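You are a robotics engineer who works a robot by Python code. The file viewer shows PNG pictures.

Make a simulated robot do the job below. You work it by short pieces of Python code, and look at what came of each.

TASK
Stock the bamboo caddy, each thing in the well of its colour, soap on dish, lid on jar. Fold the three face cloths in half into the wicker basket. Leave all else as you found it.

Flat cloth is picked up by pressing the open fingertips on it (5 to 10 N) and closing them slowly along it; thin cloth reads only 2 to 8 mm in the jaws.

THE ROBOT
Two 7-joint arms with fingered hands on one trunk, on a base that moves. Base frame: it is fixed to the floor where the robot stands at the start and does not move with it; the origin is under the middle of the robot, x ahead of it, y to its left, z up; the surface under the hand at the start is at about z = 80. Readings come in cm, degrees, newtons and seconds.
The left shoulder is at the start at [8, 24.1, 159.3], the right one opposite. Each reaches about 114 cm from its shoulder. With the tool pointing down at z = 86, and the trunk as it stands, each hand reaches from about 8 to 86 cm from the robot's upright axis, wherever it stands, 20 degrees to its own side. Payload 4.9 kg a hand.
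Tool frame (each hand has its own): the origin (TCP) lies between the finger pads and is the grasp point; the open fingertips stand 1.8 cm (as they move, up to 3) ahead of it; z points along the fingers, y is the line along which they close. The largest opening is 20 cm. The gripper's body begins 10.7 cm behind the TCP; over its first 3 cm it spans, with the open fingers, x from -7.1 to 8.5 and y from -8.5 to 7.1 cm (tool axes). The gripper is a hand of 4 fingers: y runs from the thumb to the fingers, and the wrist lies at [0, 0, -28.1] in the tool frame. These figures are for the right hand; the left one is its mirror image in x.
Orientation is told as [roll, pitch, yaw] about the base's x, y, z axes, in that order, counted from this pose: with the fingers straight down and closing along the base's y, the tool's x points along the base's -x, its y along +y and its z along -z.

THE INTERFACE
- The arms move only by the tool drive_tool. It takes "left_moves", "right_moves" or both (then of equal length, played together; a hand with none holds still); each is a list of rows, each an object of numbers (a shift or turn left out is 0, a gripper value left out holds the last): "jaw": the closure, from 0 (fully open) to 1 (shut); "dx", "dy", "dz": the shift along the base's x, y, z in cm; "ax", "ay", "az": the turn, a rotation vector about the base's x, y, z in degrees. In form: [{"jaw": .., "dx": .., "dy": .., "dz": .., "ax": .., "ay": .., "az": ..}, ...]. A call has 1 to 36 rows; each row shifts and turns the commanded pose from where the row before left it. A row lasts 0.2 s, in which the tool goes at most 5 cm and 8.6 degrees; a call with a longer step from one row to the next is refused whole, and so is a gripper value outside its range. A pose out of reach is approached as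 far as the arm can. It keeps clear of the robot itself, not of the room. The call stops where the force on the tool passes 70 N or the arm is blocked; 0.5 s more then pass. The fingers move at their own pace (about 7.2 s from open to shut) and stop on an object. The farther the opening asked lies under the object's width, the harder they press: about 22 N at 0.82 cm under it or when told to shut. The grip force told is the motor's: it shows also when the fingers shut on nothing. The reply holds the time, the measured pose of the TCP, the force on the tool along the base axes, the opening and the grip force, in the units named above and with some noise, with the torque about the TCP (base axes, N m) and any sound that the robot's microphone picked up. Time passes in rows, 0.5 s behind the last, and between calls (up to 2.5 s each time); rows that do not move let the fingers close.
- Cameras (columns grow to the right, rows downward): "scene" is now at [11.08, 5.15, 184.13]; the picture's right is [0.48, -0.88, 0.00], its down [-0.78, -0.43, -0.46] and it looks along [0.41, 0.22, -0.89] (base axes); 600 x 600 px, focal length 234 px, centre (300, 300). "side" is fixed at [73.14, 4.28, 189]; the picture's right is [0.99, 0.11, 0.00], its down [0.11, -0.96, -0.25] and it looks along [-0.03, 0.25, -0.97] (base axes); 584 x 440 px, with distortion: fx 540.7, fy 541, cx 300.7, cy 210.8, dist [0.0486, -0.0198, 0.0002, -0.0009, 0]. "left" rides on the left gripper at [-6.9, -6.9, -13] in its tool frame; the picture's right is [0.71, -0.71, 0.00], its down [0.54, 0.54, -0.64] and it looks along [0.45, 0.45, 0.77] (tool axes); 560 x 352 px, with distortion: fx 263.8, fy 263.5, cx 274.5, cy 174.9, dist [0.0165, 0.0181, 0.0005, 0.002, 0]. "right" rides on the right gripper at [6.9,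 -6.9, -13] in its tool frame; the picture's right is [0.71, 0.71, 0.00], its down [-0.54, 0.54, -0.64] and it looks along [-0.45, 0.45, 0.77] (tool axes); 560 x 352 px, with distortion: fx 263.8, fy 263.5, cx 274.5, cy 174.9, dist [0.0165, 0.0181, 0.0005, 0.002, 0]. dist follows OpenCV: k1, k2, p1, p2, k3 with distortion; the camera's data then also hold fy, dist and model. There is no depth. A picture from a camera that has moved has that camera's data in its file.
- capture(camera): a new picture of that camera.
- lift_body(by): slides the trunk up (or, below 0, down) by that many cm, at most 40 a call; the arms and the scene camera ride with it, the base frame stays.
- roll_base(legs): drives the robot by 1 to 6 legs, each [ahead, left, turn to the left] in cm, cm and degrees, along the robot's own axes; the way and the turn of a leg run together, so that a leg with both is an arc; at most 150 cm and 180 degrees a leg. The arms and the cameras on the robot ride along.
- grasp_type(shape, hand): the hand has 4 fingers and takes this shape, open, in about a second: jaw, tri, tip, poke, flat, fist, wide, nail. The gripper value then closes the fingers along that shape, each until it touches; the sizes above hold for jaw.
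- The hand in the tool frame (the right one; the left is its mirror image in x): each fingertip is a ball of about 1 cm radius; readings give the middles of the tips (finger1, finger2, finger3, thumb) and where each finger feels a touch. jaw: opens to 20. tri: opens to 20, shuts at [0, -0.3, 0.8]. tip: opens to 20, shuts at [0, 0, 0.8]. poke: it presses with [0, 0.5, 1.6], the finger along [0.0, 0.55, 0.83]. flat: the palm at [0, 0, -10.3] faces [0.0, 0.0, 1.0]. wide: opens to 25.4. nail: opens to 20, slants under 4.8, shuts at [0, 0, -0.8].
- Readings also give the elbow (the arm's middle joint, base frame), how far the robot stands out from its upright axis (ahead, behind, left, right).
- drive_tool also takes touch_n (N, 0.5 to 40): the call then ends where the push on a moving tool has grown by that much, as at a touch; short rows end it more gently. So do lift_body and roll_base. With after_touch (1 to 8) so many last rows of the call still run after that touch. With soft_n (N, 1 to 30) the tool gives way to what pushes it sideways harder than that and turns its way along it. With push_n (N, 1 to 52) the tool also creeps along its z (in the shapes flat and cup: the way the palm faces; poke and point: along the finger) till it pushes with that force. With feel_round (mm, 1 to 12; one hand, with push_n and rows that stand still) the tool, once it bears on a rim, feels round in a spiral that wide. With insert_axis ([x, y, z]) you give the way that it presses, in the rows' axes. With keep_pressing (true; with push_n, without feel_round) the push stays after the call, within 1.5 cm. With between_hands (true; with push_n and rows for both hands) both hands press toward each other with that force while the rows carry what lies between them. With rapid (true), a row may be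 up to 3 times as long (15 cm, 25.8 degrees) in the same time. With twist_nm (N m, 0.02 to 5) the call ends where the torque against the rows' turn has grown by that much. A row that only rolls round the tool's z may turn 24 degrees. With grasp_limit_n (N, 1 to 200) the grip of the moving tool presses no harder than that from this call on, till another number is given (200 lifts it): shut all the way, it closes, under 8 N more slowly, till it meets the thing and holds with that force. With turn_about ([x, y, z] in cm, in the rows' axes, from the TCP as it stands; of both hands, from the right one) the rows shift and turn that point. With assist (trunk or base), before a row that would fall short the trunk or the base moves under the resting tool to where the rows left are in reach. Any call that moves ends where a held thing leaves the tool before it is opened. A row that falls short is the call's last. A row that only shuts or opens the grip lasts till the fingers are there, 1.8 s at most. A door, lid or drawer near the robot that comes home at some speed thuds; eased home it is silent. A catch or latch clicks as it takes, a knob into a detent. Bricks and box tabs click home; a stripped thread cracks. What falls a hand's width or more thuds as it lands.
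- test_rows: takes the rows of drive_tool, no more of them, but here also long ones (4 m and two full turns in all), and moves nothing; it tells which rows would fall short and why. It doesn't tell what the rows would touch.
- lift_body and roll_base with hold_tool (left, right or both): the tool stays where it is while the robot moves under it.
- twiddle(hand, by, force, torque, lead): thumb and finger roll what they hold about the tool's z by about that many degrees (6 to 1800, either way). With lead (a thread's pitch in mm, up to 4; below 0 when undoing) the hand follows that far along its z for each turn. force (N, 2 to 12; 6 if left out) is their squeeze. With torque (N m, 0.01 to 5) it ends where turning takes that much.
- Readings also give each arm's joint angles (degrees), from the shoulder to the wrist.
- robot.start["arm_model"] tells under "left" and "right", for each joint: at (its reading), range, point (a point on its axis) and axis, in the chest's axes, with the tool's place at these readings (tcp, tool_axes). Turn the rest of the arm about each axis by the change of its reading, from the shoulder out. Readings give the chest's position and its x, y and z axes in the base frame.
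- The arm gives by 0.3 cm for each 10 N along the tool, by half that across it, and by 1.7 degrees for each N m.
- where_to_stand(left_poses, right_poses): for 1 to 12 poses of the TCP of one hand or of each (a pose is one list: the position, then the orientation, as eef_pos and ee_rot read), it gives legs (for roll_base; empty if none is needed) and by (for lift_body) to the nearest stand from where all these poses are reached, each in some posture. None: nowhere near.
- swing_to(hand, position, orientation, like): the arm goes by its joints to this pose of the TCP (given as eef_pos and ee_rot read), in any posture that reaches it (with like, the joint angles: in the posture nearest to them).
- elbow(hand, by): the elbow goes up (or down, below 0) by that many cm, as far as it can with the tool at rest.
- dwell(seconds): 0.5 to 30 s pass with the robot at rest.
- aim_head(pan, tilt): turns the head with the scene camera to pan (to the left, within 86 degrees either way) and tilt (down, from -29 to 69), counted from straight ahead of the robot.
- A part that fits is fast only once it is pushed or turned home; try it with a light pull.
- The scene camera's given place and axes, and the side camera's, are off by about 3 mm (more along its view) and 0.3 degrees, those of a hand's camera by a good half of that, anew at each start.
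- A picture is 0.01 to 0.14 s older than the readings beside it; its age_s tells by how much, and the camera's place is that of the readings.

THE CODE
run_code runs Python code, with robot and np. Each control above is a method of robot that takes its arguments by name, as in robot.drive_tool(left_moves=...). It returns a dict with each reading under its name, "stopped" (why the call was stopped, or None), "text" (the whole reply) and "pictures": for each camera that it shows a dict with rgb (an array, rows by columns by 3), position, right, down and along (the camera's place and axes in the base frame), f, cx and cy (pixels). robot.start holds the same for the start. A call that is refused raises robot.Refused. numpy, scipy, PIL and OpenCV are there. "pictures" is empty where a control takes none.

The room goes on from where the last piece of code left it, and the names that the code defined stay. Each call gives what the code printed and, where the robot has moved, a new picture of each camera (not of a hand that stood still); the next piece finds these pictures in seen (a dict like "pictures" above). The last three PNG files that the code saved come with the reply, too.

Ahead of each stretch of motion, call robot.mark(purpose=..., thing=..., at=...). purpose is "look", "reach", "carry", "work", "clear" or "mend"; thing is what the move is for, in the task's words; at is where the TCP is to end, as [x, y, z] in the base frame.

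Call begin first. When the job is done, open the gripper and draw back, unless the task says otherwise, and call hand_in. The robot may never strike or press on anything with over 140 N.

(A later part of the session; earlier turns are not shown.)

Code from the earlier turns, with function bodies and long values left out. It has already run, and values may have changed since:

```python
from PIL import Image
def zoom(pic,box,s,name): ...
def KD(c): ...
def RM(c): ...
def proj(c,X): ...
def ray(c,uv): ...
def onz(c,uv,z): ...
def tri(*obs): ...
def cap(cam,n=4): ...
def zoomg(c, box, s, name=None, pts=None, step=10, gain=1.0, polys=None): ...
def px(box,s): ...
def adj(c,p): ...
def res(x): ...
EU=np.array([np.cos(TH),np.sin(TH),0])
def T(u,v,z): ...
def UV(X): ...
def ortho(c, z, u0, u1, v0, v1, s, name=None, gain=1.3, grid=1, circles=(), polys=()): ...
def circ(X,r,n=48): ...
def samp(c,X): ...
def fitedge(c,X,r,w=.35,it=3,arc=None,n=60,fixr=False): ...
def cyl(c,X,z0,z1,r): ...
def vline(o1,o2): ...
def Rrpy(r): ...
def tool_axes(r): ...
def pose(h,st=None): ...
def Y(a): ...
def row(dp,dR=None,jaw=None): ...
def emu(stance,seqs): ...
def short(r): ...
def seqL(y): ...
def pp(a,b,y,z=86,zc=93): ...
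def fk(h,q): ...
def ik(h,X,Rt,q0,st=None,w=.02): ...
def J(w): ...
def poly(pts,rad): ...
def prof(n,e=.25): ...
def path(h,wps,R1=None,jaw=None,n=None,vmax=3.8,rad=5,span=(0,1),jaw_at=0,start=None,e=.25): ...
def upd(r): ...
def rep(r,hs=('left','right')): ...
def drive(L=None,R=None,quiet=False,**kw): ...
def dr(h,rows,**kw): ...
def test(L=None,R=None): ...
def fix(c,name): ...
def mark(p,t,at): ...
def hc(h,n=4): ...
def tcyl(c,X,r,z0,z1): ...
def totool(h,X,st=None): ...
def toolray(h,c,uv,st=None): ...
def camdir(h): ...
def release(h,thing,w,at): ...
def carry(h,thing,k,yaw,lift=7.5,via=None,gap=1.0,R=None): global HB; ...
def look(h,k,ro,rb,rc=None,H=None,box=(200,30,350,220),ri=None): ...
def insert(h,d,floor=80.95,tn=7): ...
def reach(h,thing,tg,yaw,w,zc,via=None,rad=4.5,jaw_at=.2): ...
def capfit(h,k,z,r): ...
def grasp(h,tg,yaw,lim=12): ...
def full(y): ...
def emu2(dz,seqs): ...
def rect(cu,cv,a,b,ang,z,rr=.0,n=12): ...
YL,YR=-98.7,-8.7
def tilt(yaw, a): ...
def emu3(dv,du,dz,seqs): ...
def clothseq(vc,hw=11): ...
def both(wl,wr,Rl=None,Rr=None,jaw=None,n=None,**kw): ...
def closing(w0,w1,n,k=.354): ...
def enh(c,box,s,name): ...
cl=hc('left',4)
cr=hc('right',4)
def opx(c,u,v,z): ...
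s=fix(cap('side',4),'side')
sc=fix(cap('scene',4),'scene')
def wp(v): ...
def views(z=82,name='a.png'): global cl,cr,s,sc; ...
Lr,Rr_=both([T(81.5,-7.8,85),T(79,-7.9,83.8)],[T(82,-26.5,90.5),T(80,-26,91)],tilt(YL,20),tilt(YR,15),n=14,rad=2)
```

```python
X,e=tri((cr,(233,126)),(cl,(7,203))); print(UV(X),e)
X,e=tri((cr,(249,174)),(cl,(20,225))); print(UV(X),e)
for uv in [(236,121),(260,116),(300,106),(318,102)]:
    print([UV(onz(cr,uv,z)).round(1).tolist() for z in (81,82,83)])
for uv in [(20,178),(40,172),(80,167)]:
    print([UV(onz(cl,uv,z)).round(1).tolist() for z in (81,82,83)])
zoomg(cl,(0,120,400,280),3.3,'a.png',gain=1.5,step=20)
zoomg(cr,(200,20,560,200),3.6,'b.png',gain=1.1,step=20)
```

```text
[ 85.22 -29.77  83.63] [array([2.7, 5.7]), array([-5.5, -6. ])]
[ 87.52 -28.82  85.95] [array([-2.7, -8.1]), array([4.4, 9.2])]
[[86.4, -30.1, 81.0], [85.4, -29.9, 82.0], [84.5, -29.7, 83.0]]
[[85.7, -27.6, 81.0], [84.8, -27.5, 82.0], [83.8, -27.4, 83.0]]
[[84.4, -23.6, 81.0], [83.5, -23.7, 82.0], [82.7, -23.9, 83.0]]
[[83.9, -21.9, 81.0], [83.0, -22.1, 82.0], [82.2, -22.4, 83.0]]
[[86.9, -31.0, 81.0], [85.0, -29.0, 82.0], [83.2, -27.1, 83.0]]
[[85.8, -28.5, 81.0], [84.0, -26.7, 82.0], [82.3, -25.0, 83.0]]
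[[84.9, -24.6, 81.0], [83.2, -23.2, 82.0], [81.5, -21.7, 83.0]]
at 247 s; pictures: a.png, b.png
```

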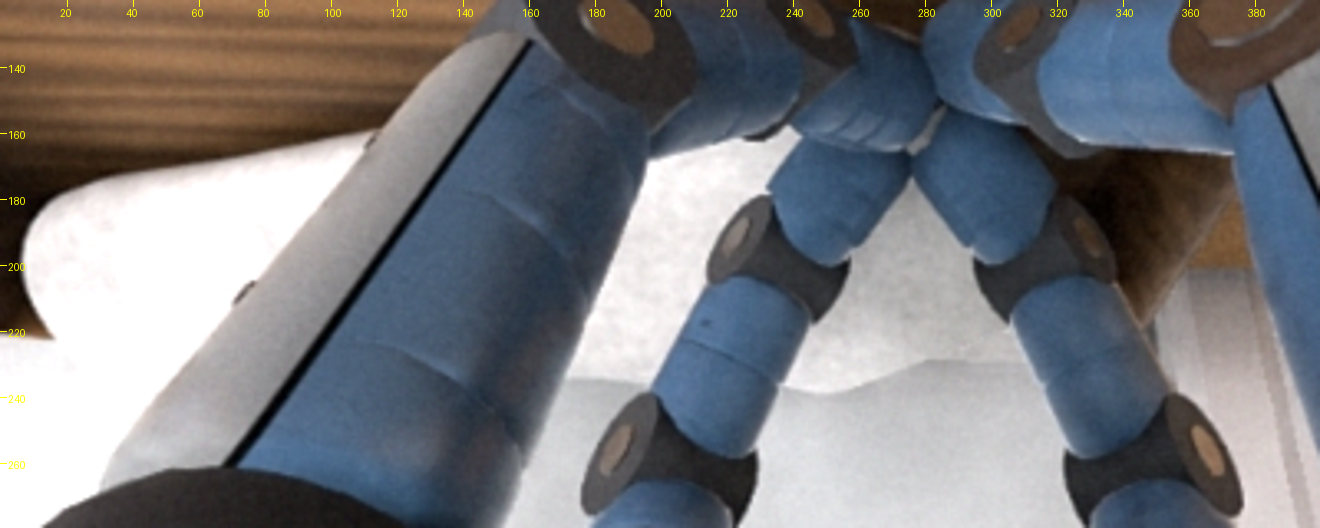

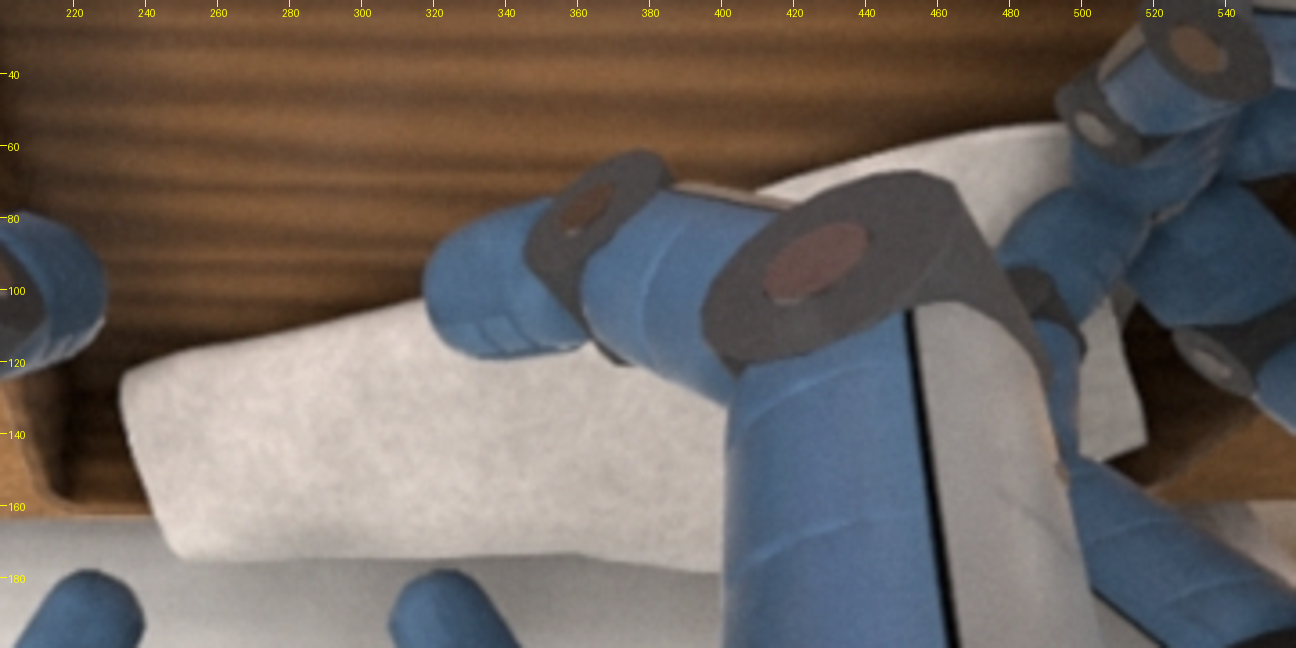

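```python
rows=path('right',[T(82.2,-25.3,87.5),T(83.15,-25.3,84.2)],tilt(YR,28),J(6.4),n=10,rad=2,span=(0,.7)); print(test(R=rows))
mark('mend','white face cloth',T(83.8,-25.3,82.3))
r=drive(R=rows)
views(83)
```

```text
ok
t 249.6 stopped: None
right uvz [ 83.17 -25.32  84.14] rot [20.5, -19.4, -12.3] F [-1.5, 0.5, 0.7] tq [-0.25, -0.18, -0.18] w 6.34 gf 0.1 
   tips [[4.11, 0.03, 0.83], [0.01, 4.17, 0.8], [-4.17, 0.07, 0.79], [0.0, -4.21, 0.73]] 
   q [56.0, 47.9, -104.0, 88.1, 25.7, -58.4, 4.4]
   right joints allow a turn about the tool's z of : [210.0, -230.0]
at 250 s; pictures: scene, right, side, a.png, b.png, c.png
```

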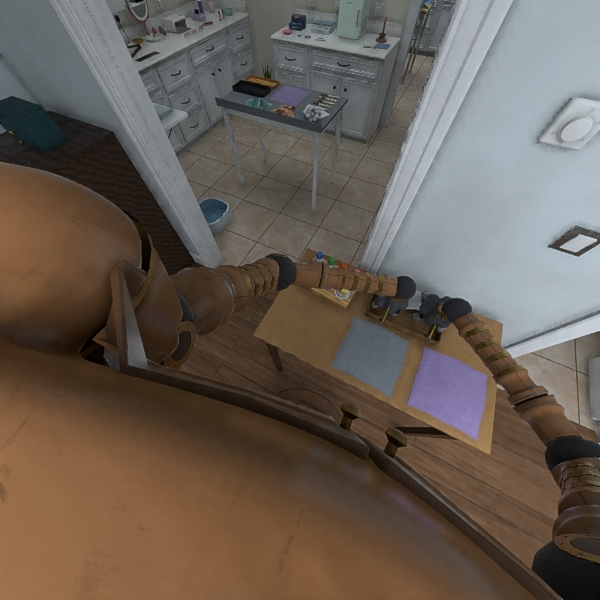

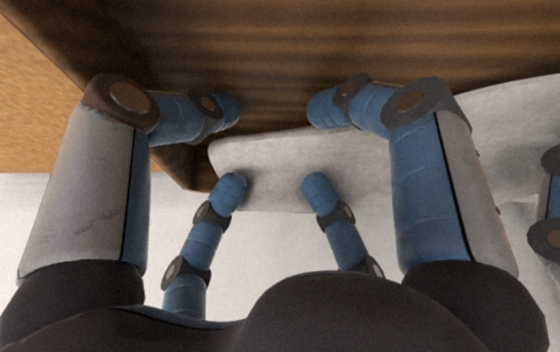

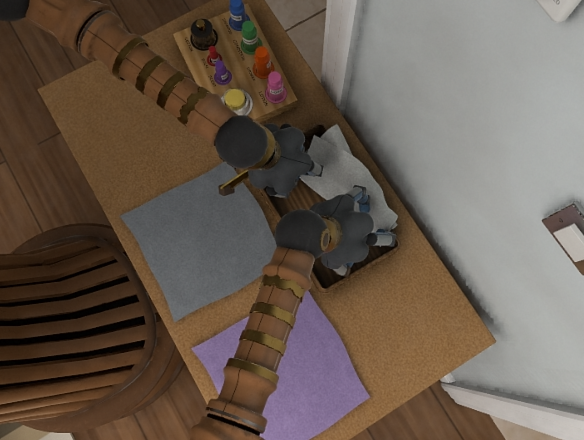

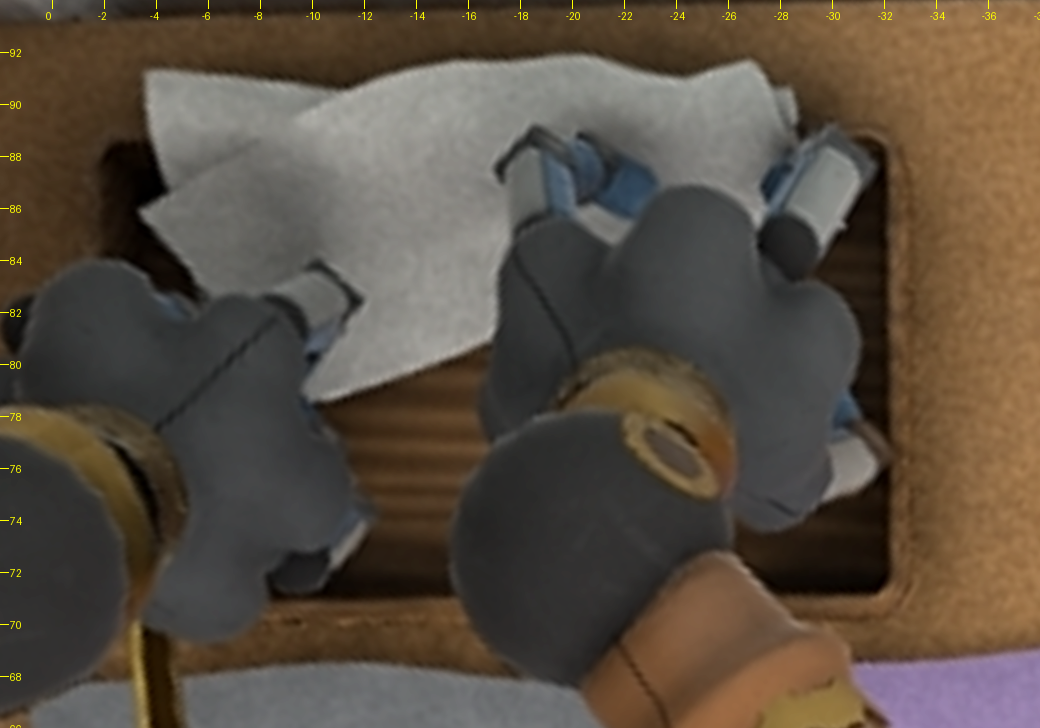

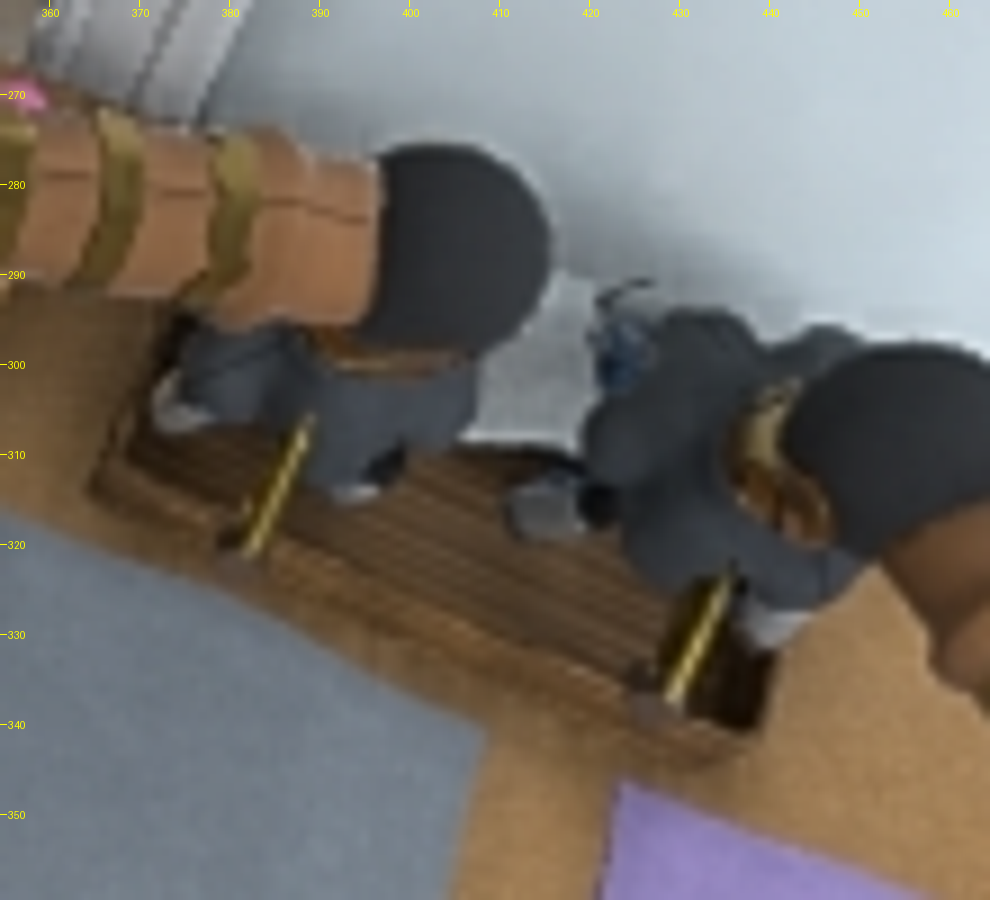

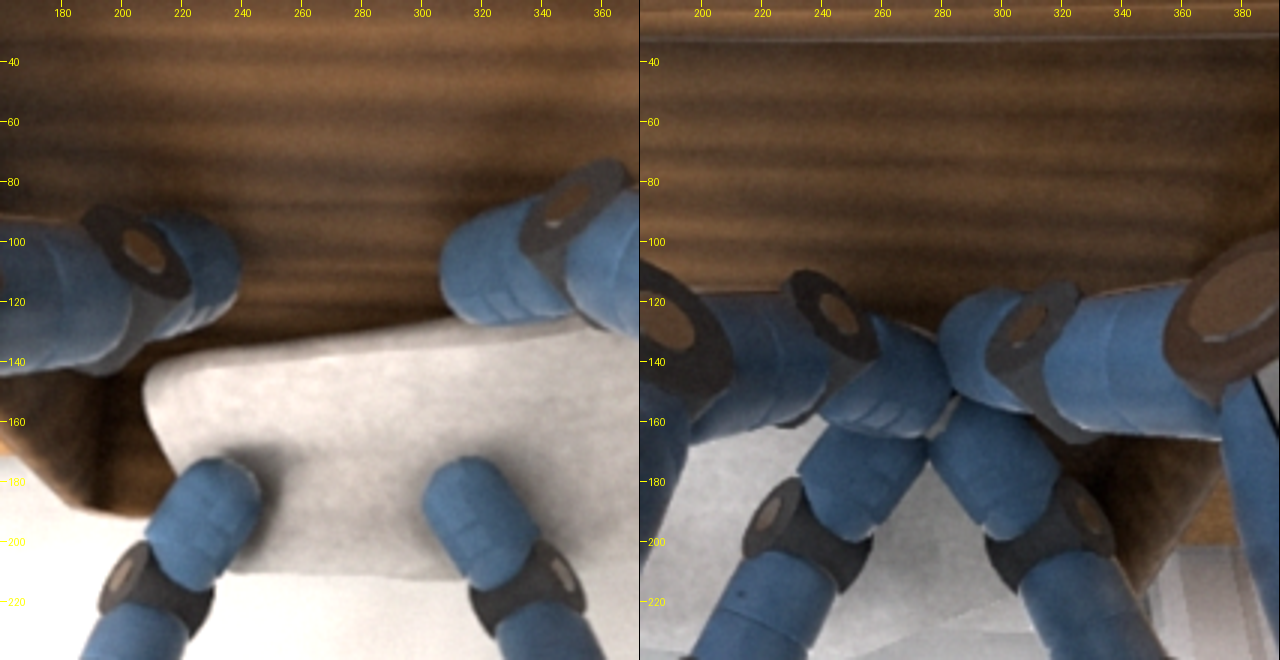

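```python
rows=path('right',[T(83.8,-25.3,82.7)],tilt(YR,24),n=9,e=.1)
for x,w in zip(rows,np.linspace(6.4,1.6,9)[1:]): x['jaw']=J(w)
rows[-1]['jaw']=1.0
r=drive(R=rows+[{}]*2)
views(83)
```

```text
t 252.7 stopped: None
right uvz [ 83.75 -25.19  83.  ] rot [17.4, -16.7, -11.3] F [-4.9, -1.4, 4.3] tq [0.18, -0.68, -0.09] w 0.0 gf 0.1 
   tips [[1.3, -0.12, 0.94], [-0.25, 1.37, 1.1], [-1.15, -0.03, 1.02], [-0.02, -0.94, 1.0]] 
   q [52.1, 48.8, -101.8, 83.4, 31.3, -59.2, 1.8]
   left_mean force : [1.11, 0.81, -0.66]
   right_mean force : [-4.51, -1.21, 2.71]
   right_touch : [[1.07, -0.55, 1.76], None, None, None]
   right joints allow a turn about the tool's z of : [210.0, -220.0]
at 253 s; pictures: scene, right, side, a.png, b.png, c.png
```

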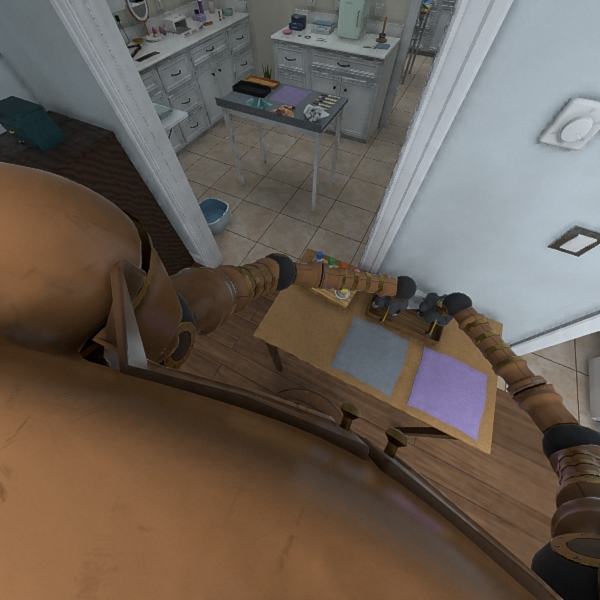

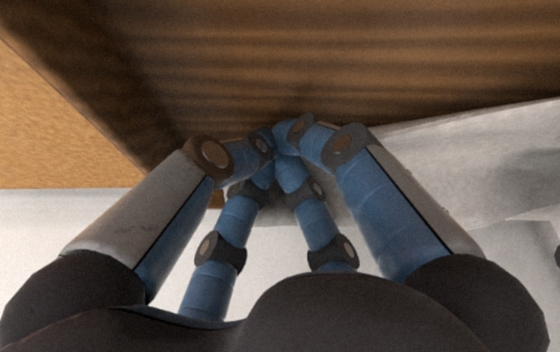

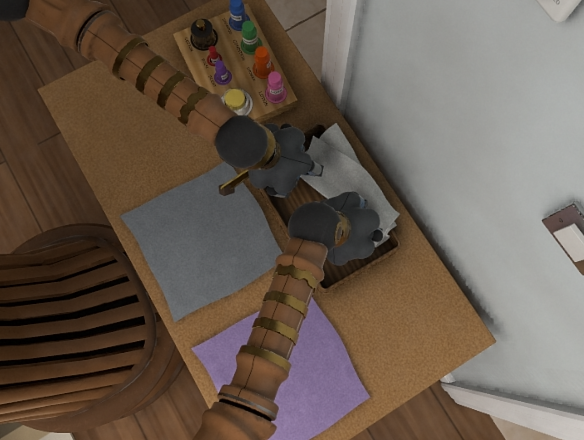

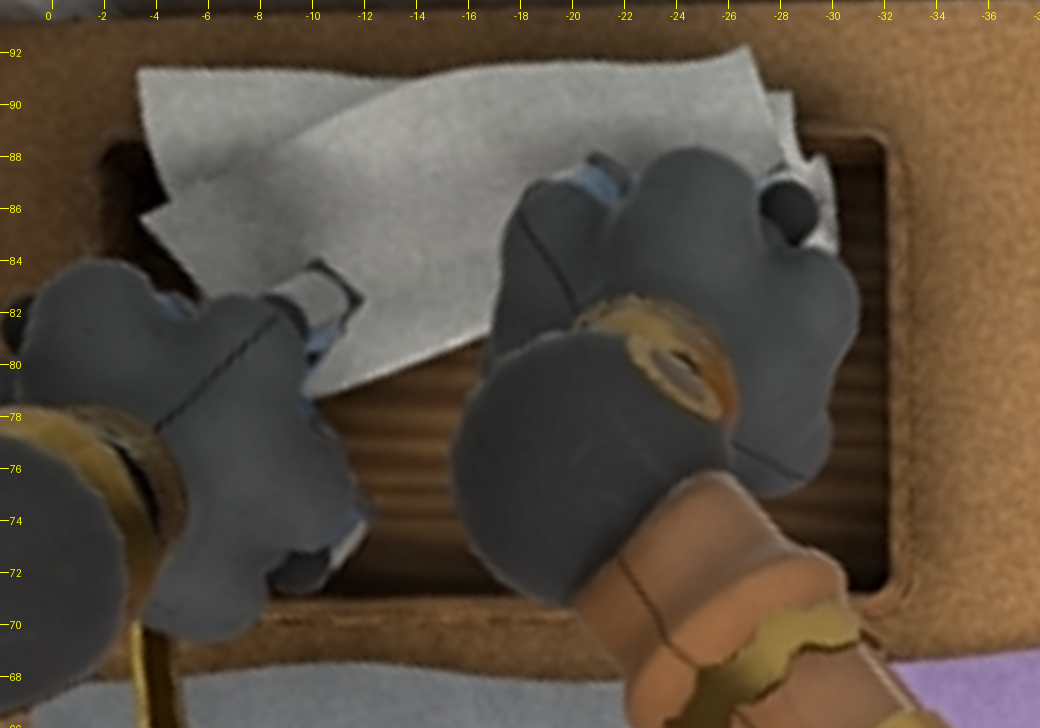

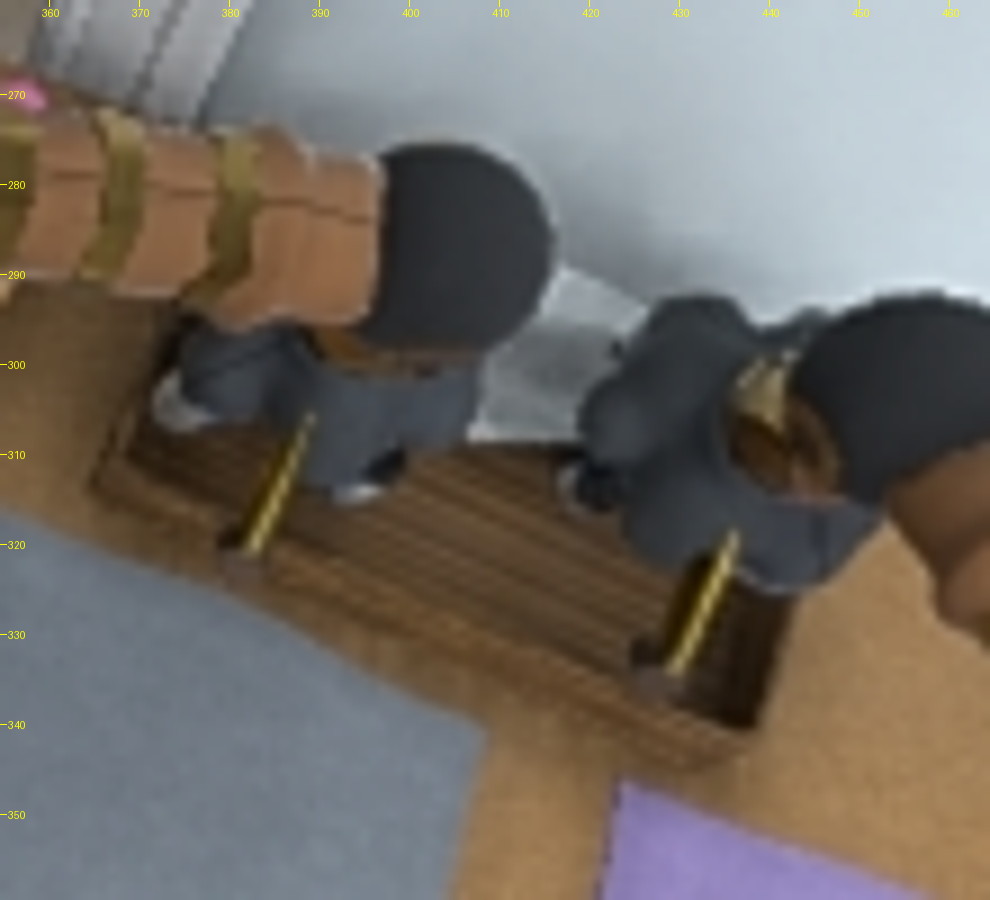

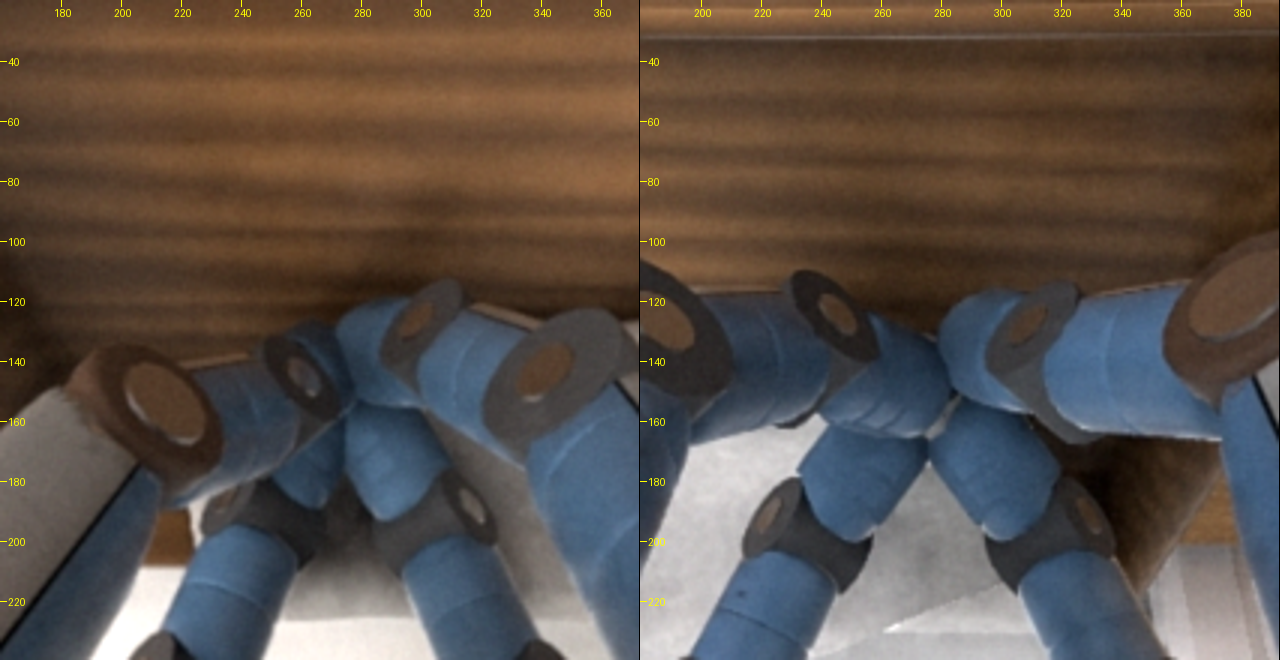

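```python
rows=[row(-EU*d) for d in (.3,.5,.6,.6,.6,.4)]
r=drive(R=rows)
views(83)
```

```text
t 254.8 stopped: None
right uvz [ 80.92 -25.27  82.98] rot [17.6, -16.9, -11.4] F [1.6, 1.9, 4.5] tq [-0.19, 0.08, -0.1] w 0.0 gf 21.6 
   tips [[1.23, -0.19, 1.05], [-0.21, 1.25, 0.95], [-1.01, 0.11, 1.17], [-0.01, -0.7, 0.88]] 
   q [56.7, 47.5, -104.6, 88.5, 28.4, -60.8, 3.0]
   right joints allow a turn about the tool's z of : [210.0, -230.0]
at 255 s; pictures: scene, right, side, a.png, b.png, c.png
```

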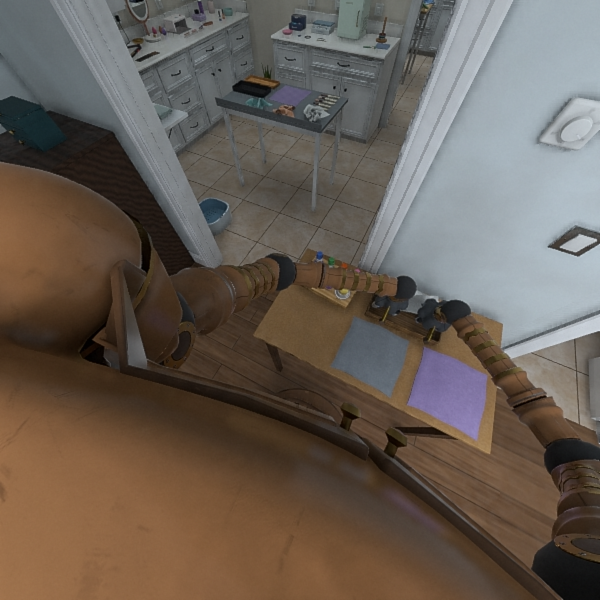

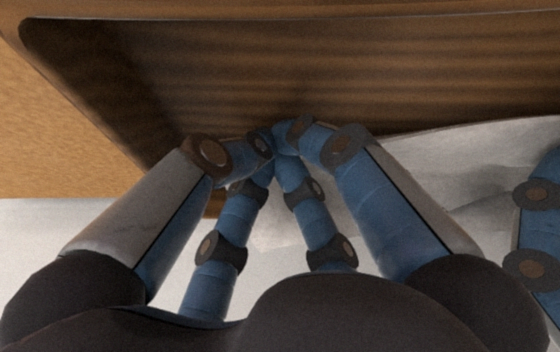

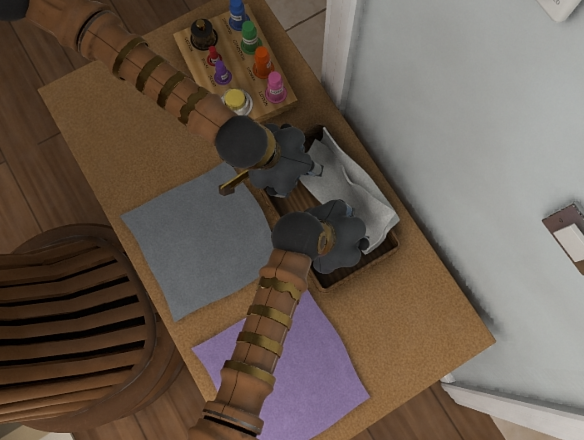

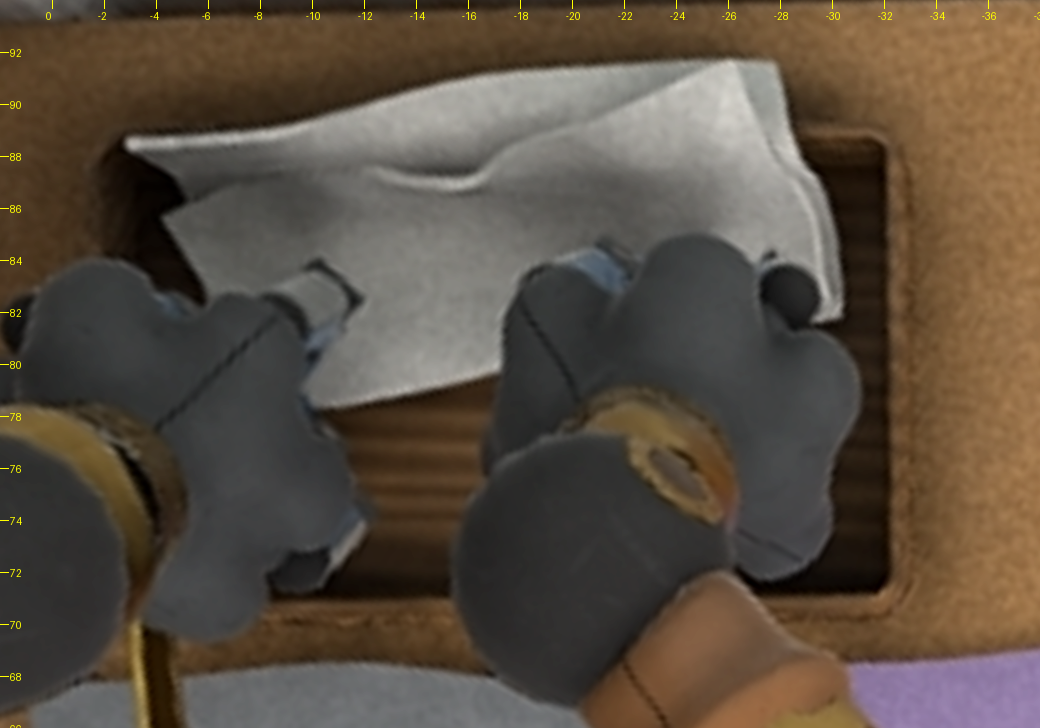

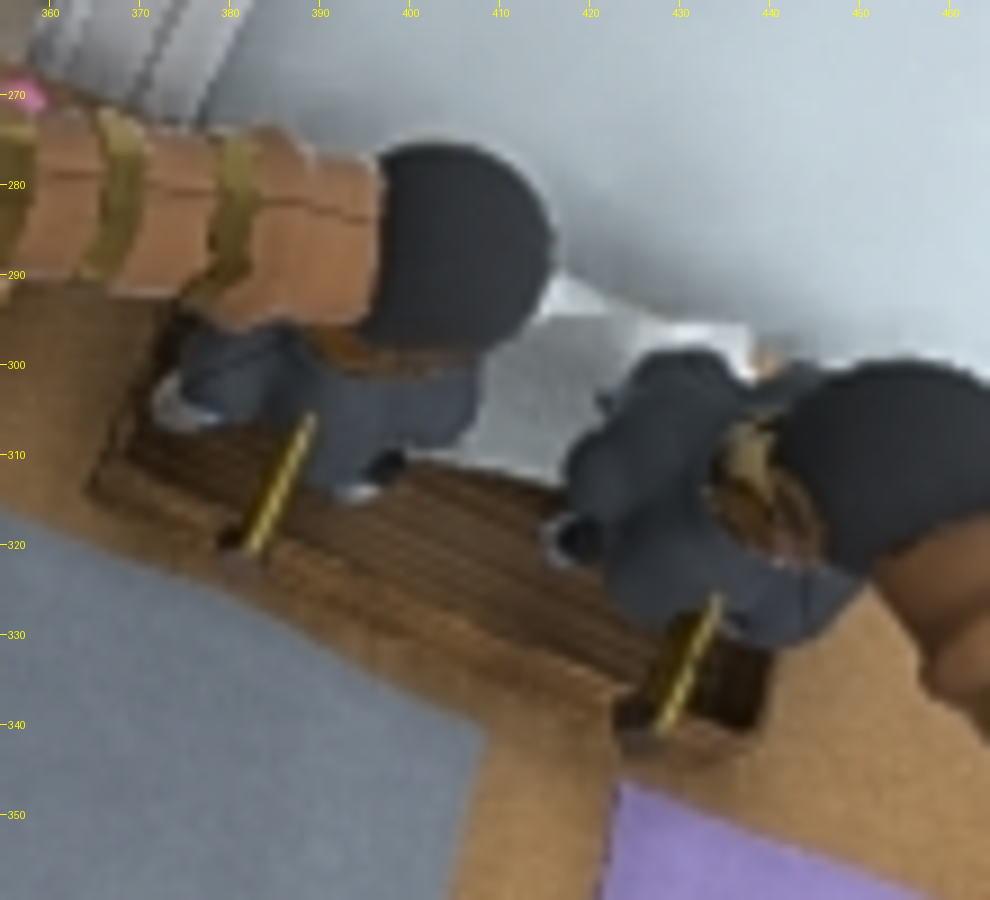

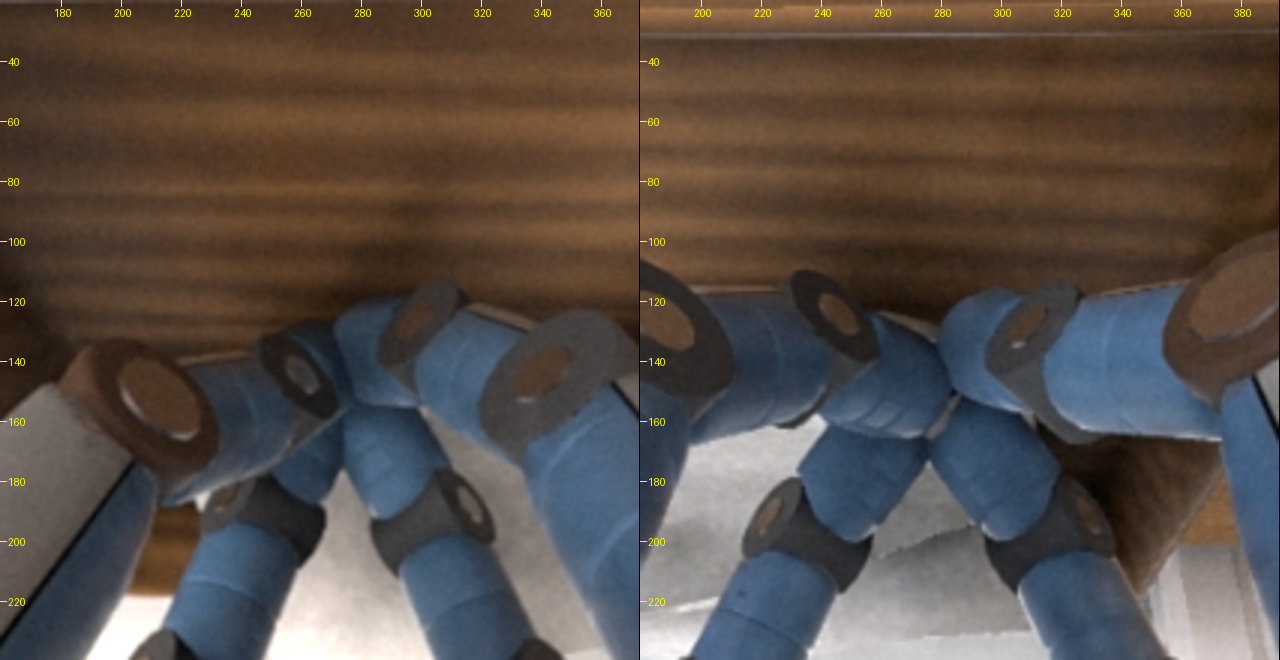

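```python
Lr,Rr_=both([T(75.6,-7.9,83.3)],[T(75.6,-25.4,83.1)],tilt(YL,4),tilt(YR,6),n=12,e=.15); print(test(L=Lr,R=Rr_))
r=drive(L=Lr,R=Rr_)
views(82)
```

```text
ok
t 257.8 stopped: None
left uvz [75.59 -7.93 83.26] rot [2.6, 2.5, -98.7] F [-0.1, -0.1, 1.2] tq [0.06, -0.01, -0.13] w 2.51 gf 22.3 
   tips [[-0.75, -0.09, -0.01], [-0.14, 1.24, 0.26], [1.21, -0.06, 0.13], [0.04, -1.66, 0.5]] 
   q [10.3, 47.3, -82.7, 68.6, 44.2, -78.7, 15.4]
right uvz [ 75.57 -25.37  83.12] rot [4.4, -4.2, -9.1] F [2.2, 1.0, 6.0] tq [0.1, 0.02, -0.04] w 0.0 gf 22.3 
   tips [[1.23, -0.19, 1.05], [-0.07, 1.09, 1.02], [-1.01, 0.11, 1.17], [0.03, -0.73, 0.96]] 
   q [52.7, 51.1, -102.0, 86.5, 46.6, -73.7, -2.4]
   left joints allow a turn about the tool's z of : [200.0, -180.0]
   right joints allow a turn about the tool's z of : [210.0, -190.0]
at 258 s; pictures: scene, right, left, side, a.png, b.png, c.png
```

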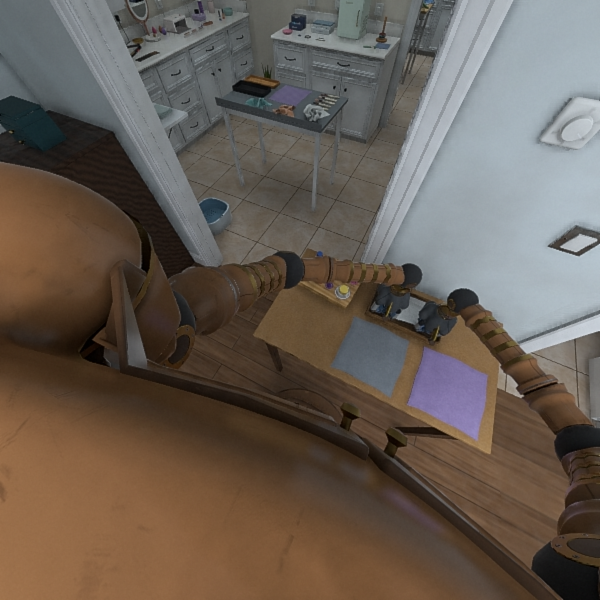

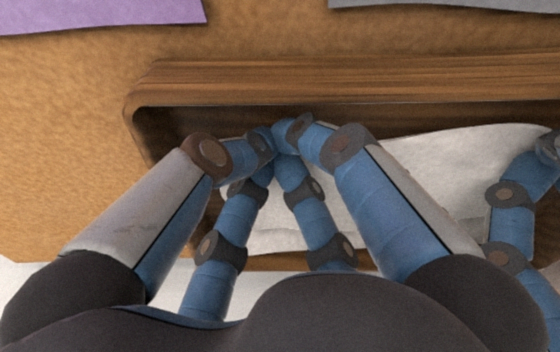

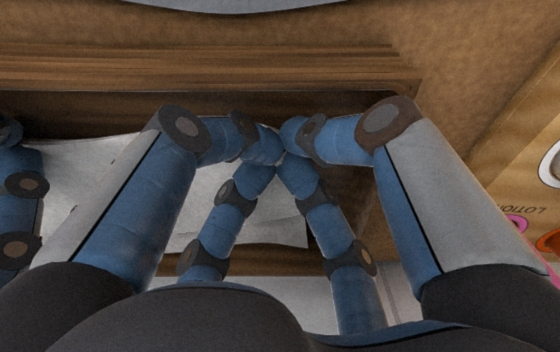

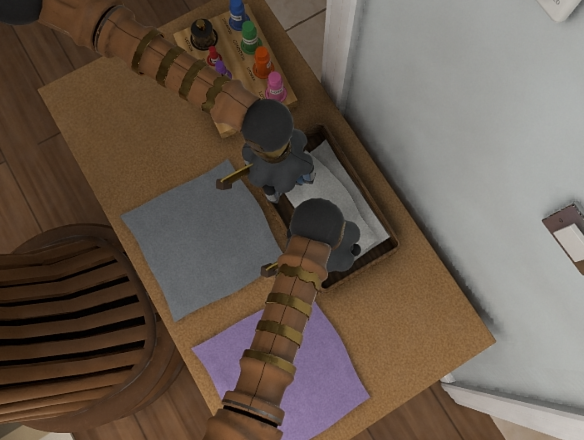

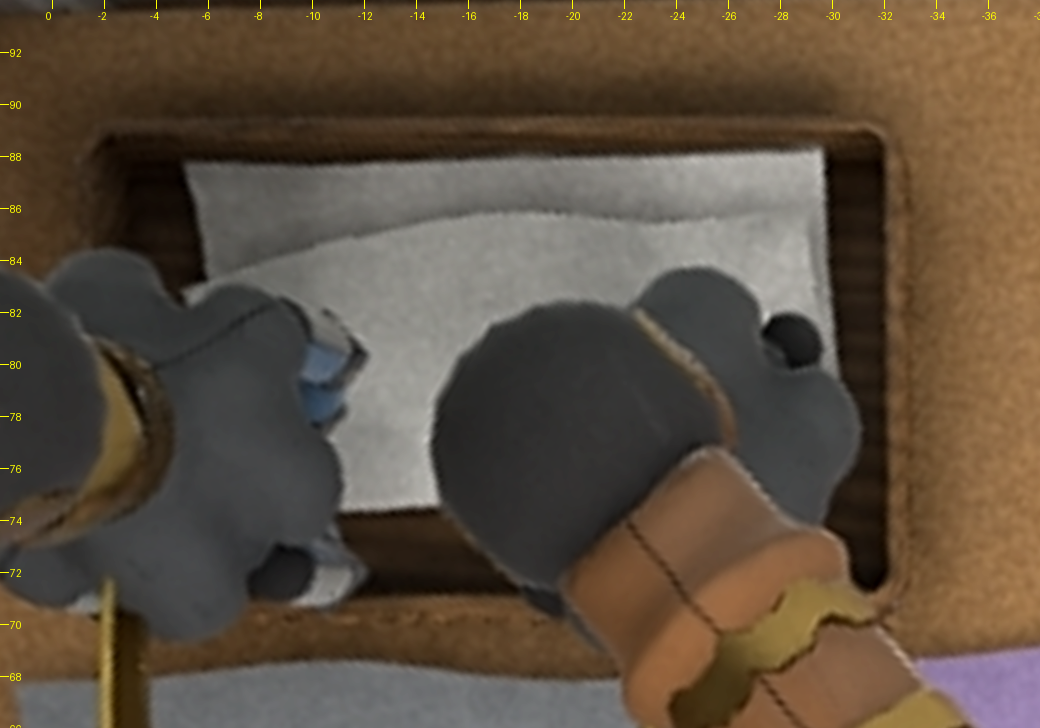

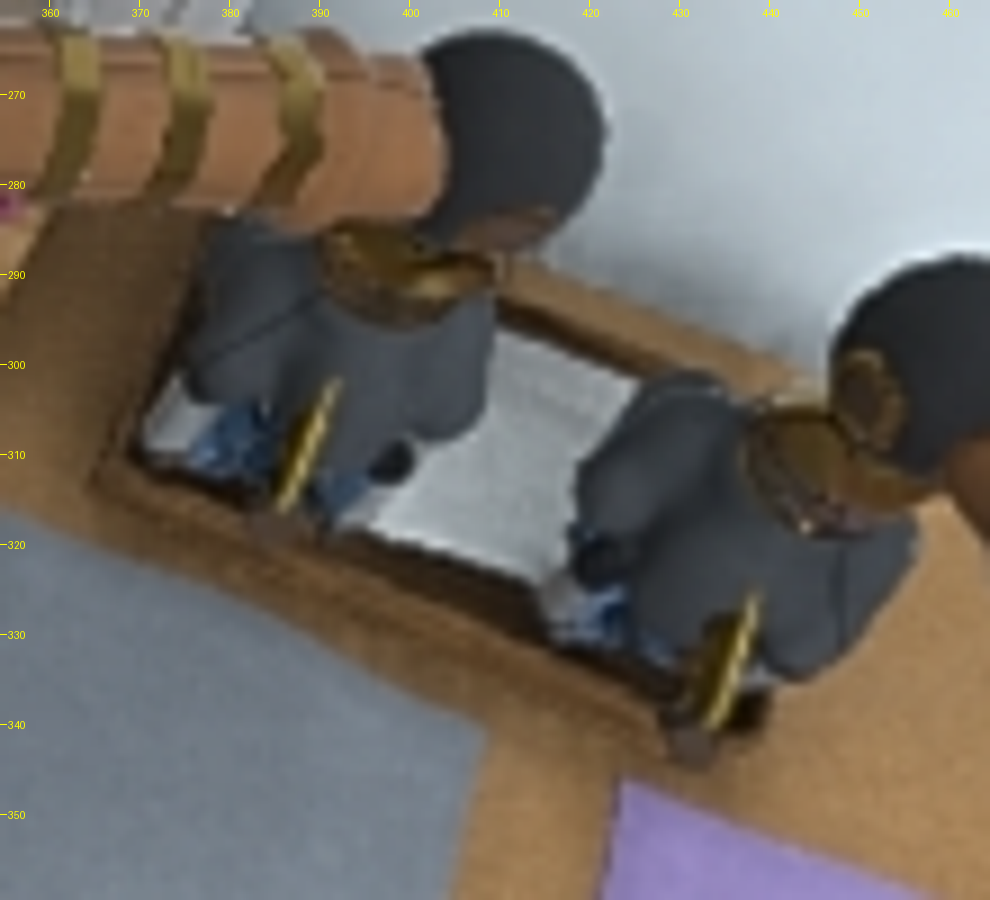

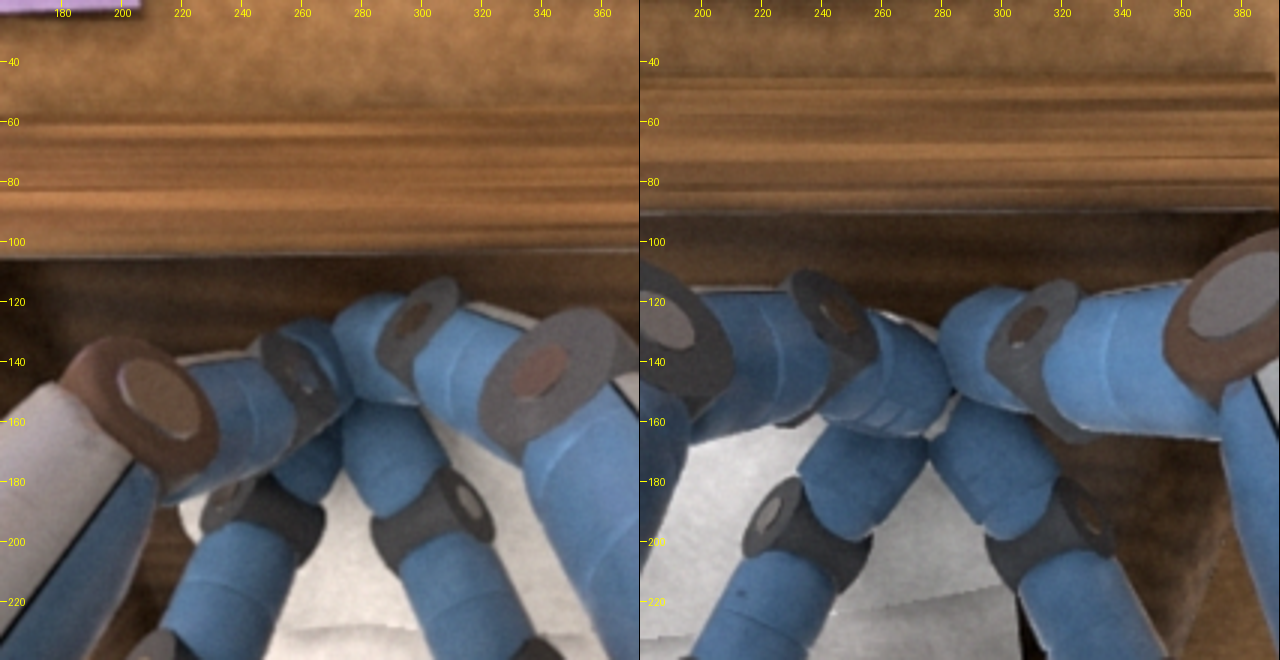

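```python
import inspect
views(82.0)
for h in ['left','right']:
    p,R=pose(h); print(h,UV(p))
```

```text
left [75.59 -7.93 83.26]
right [ 75.57 -25.37  83.12]
at 258 s; pictures: a.png, b.png, c.png
```

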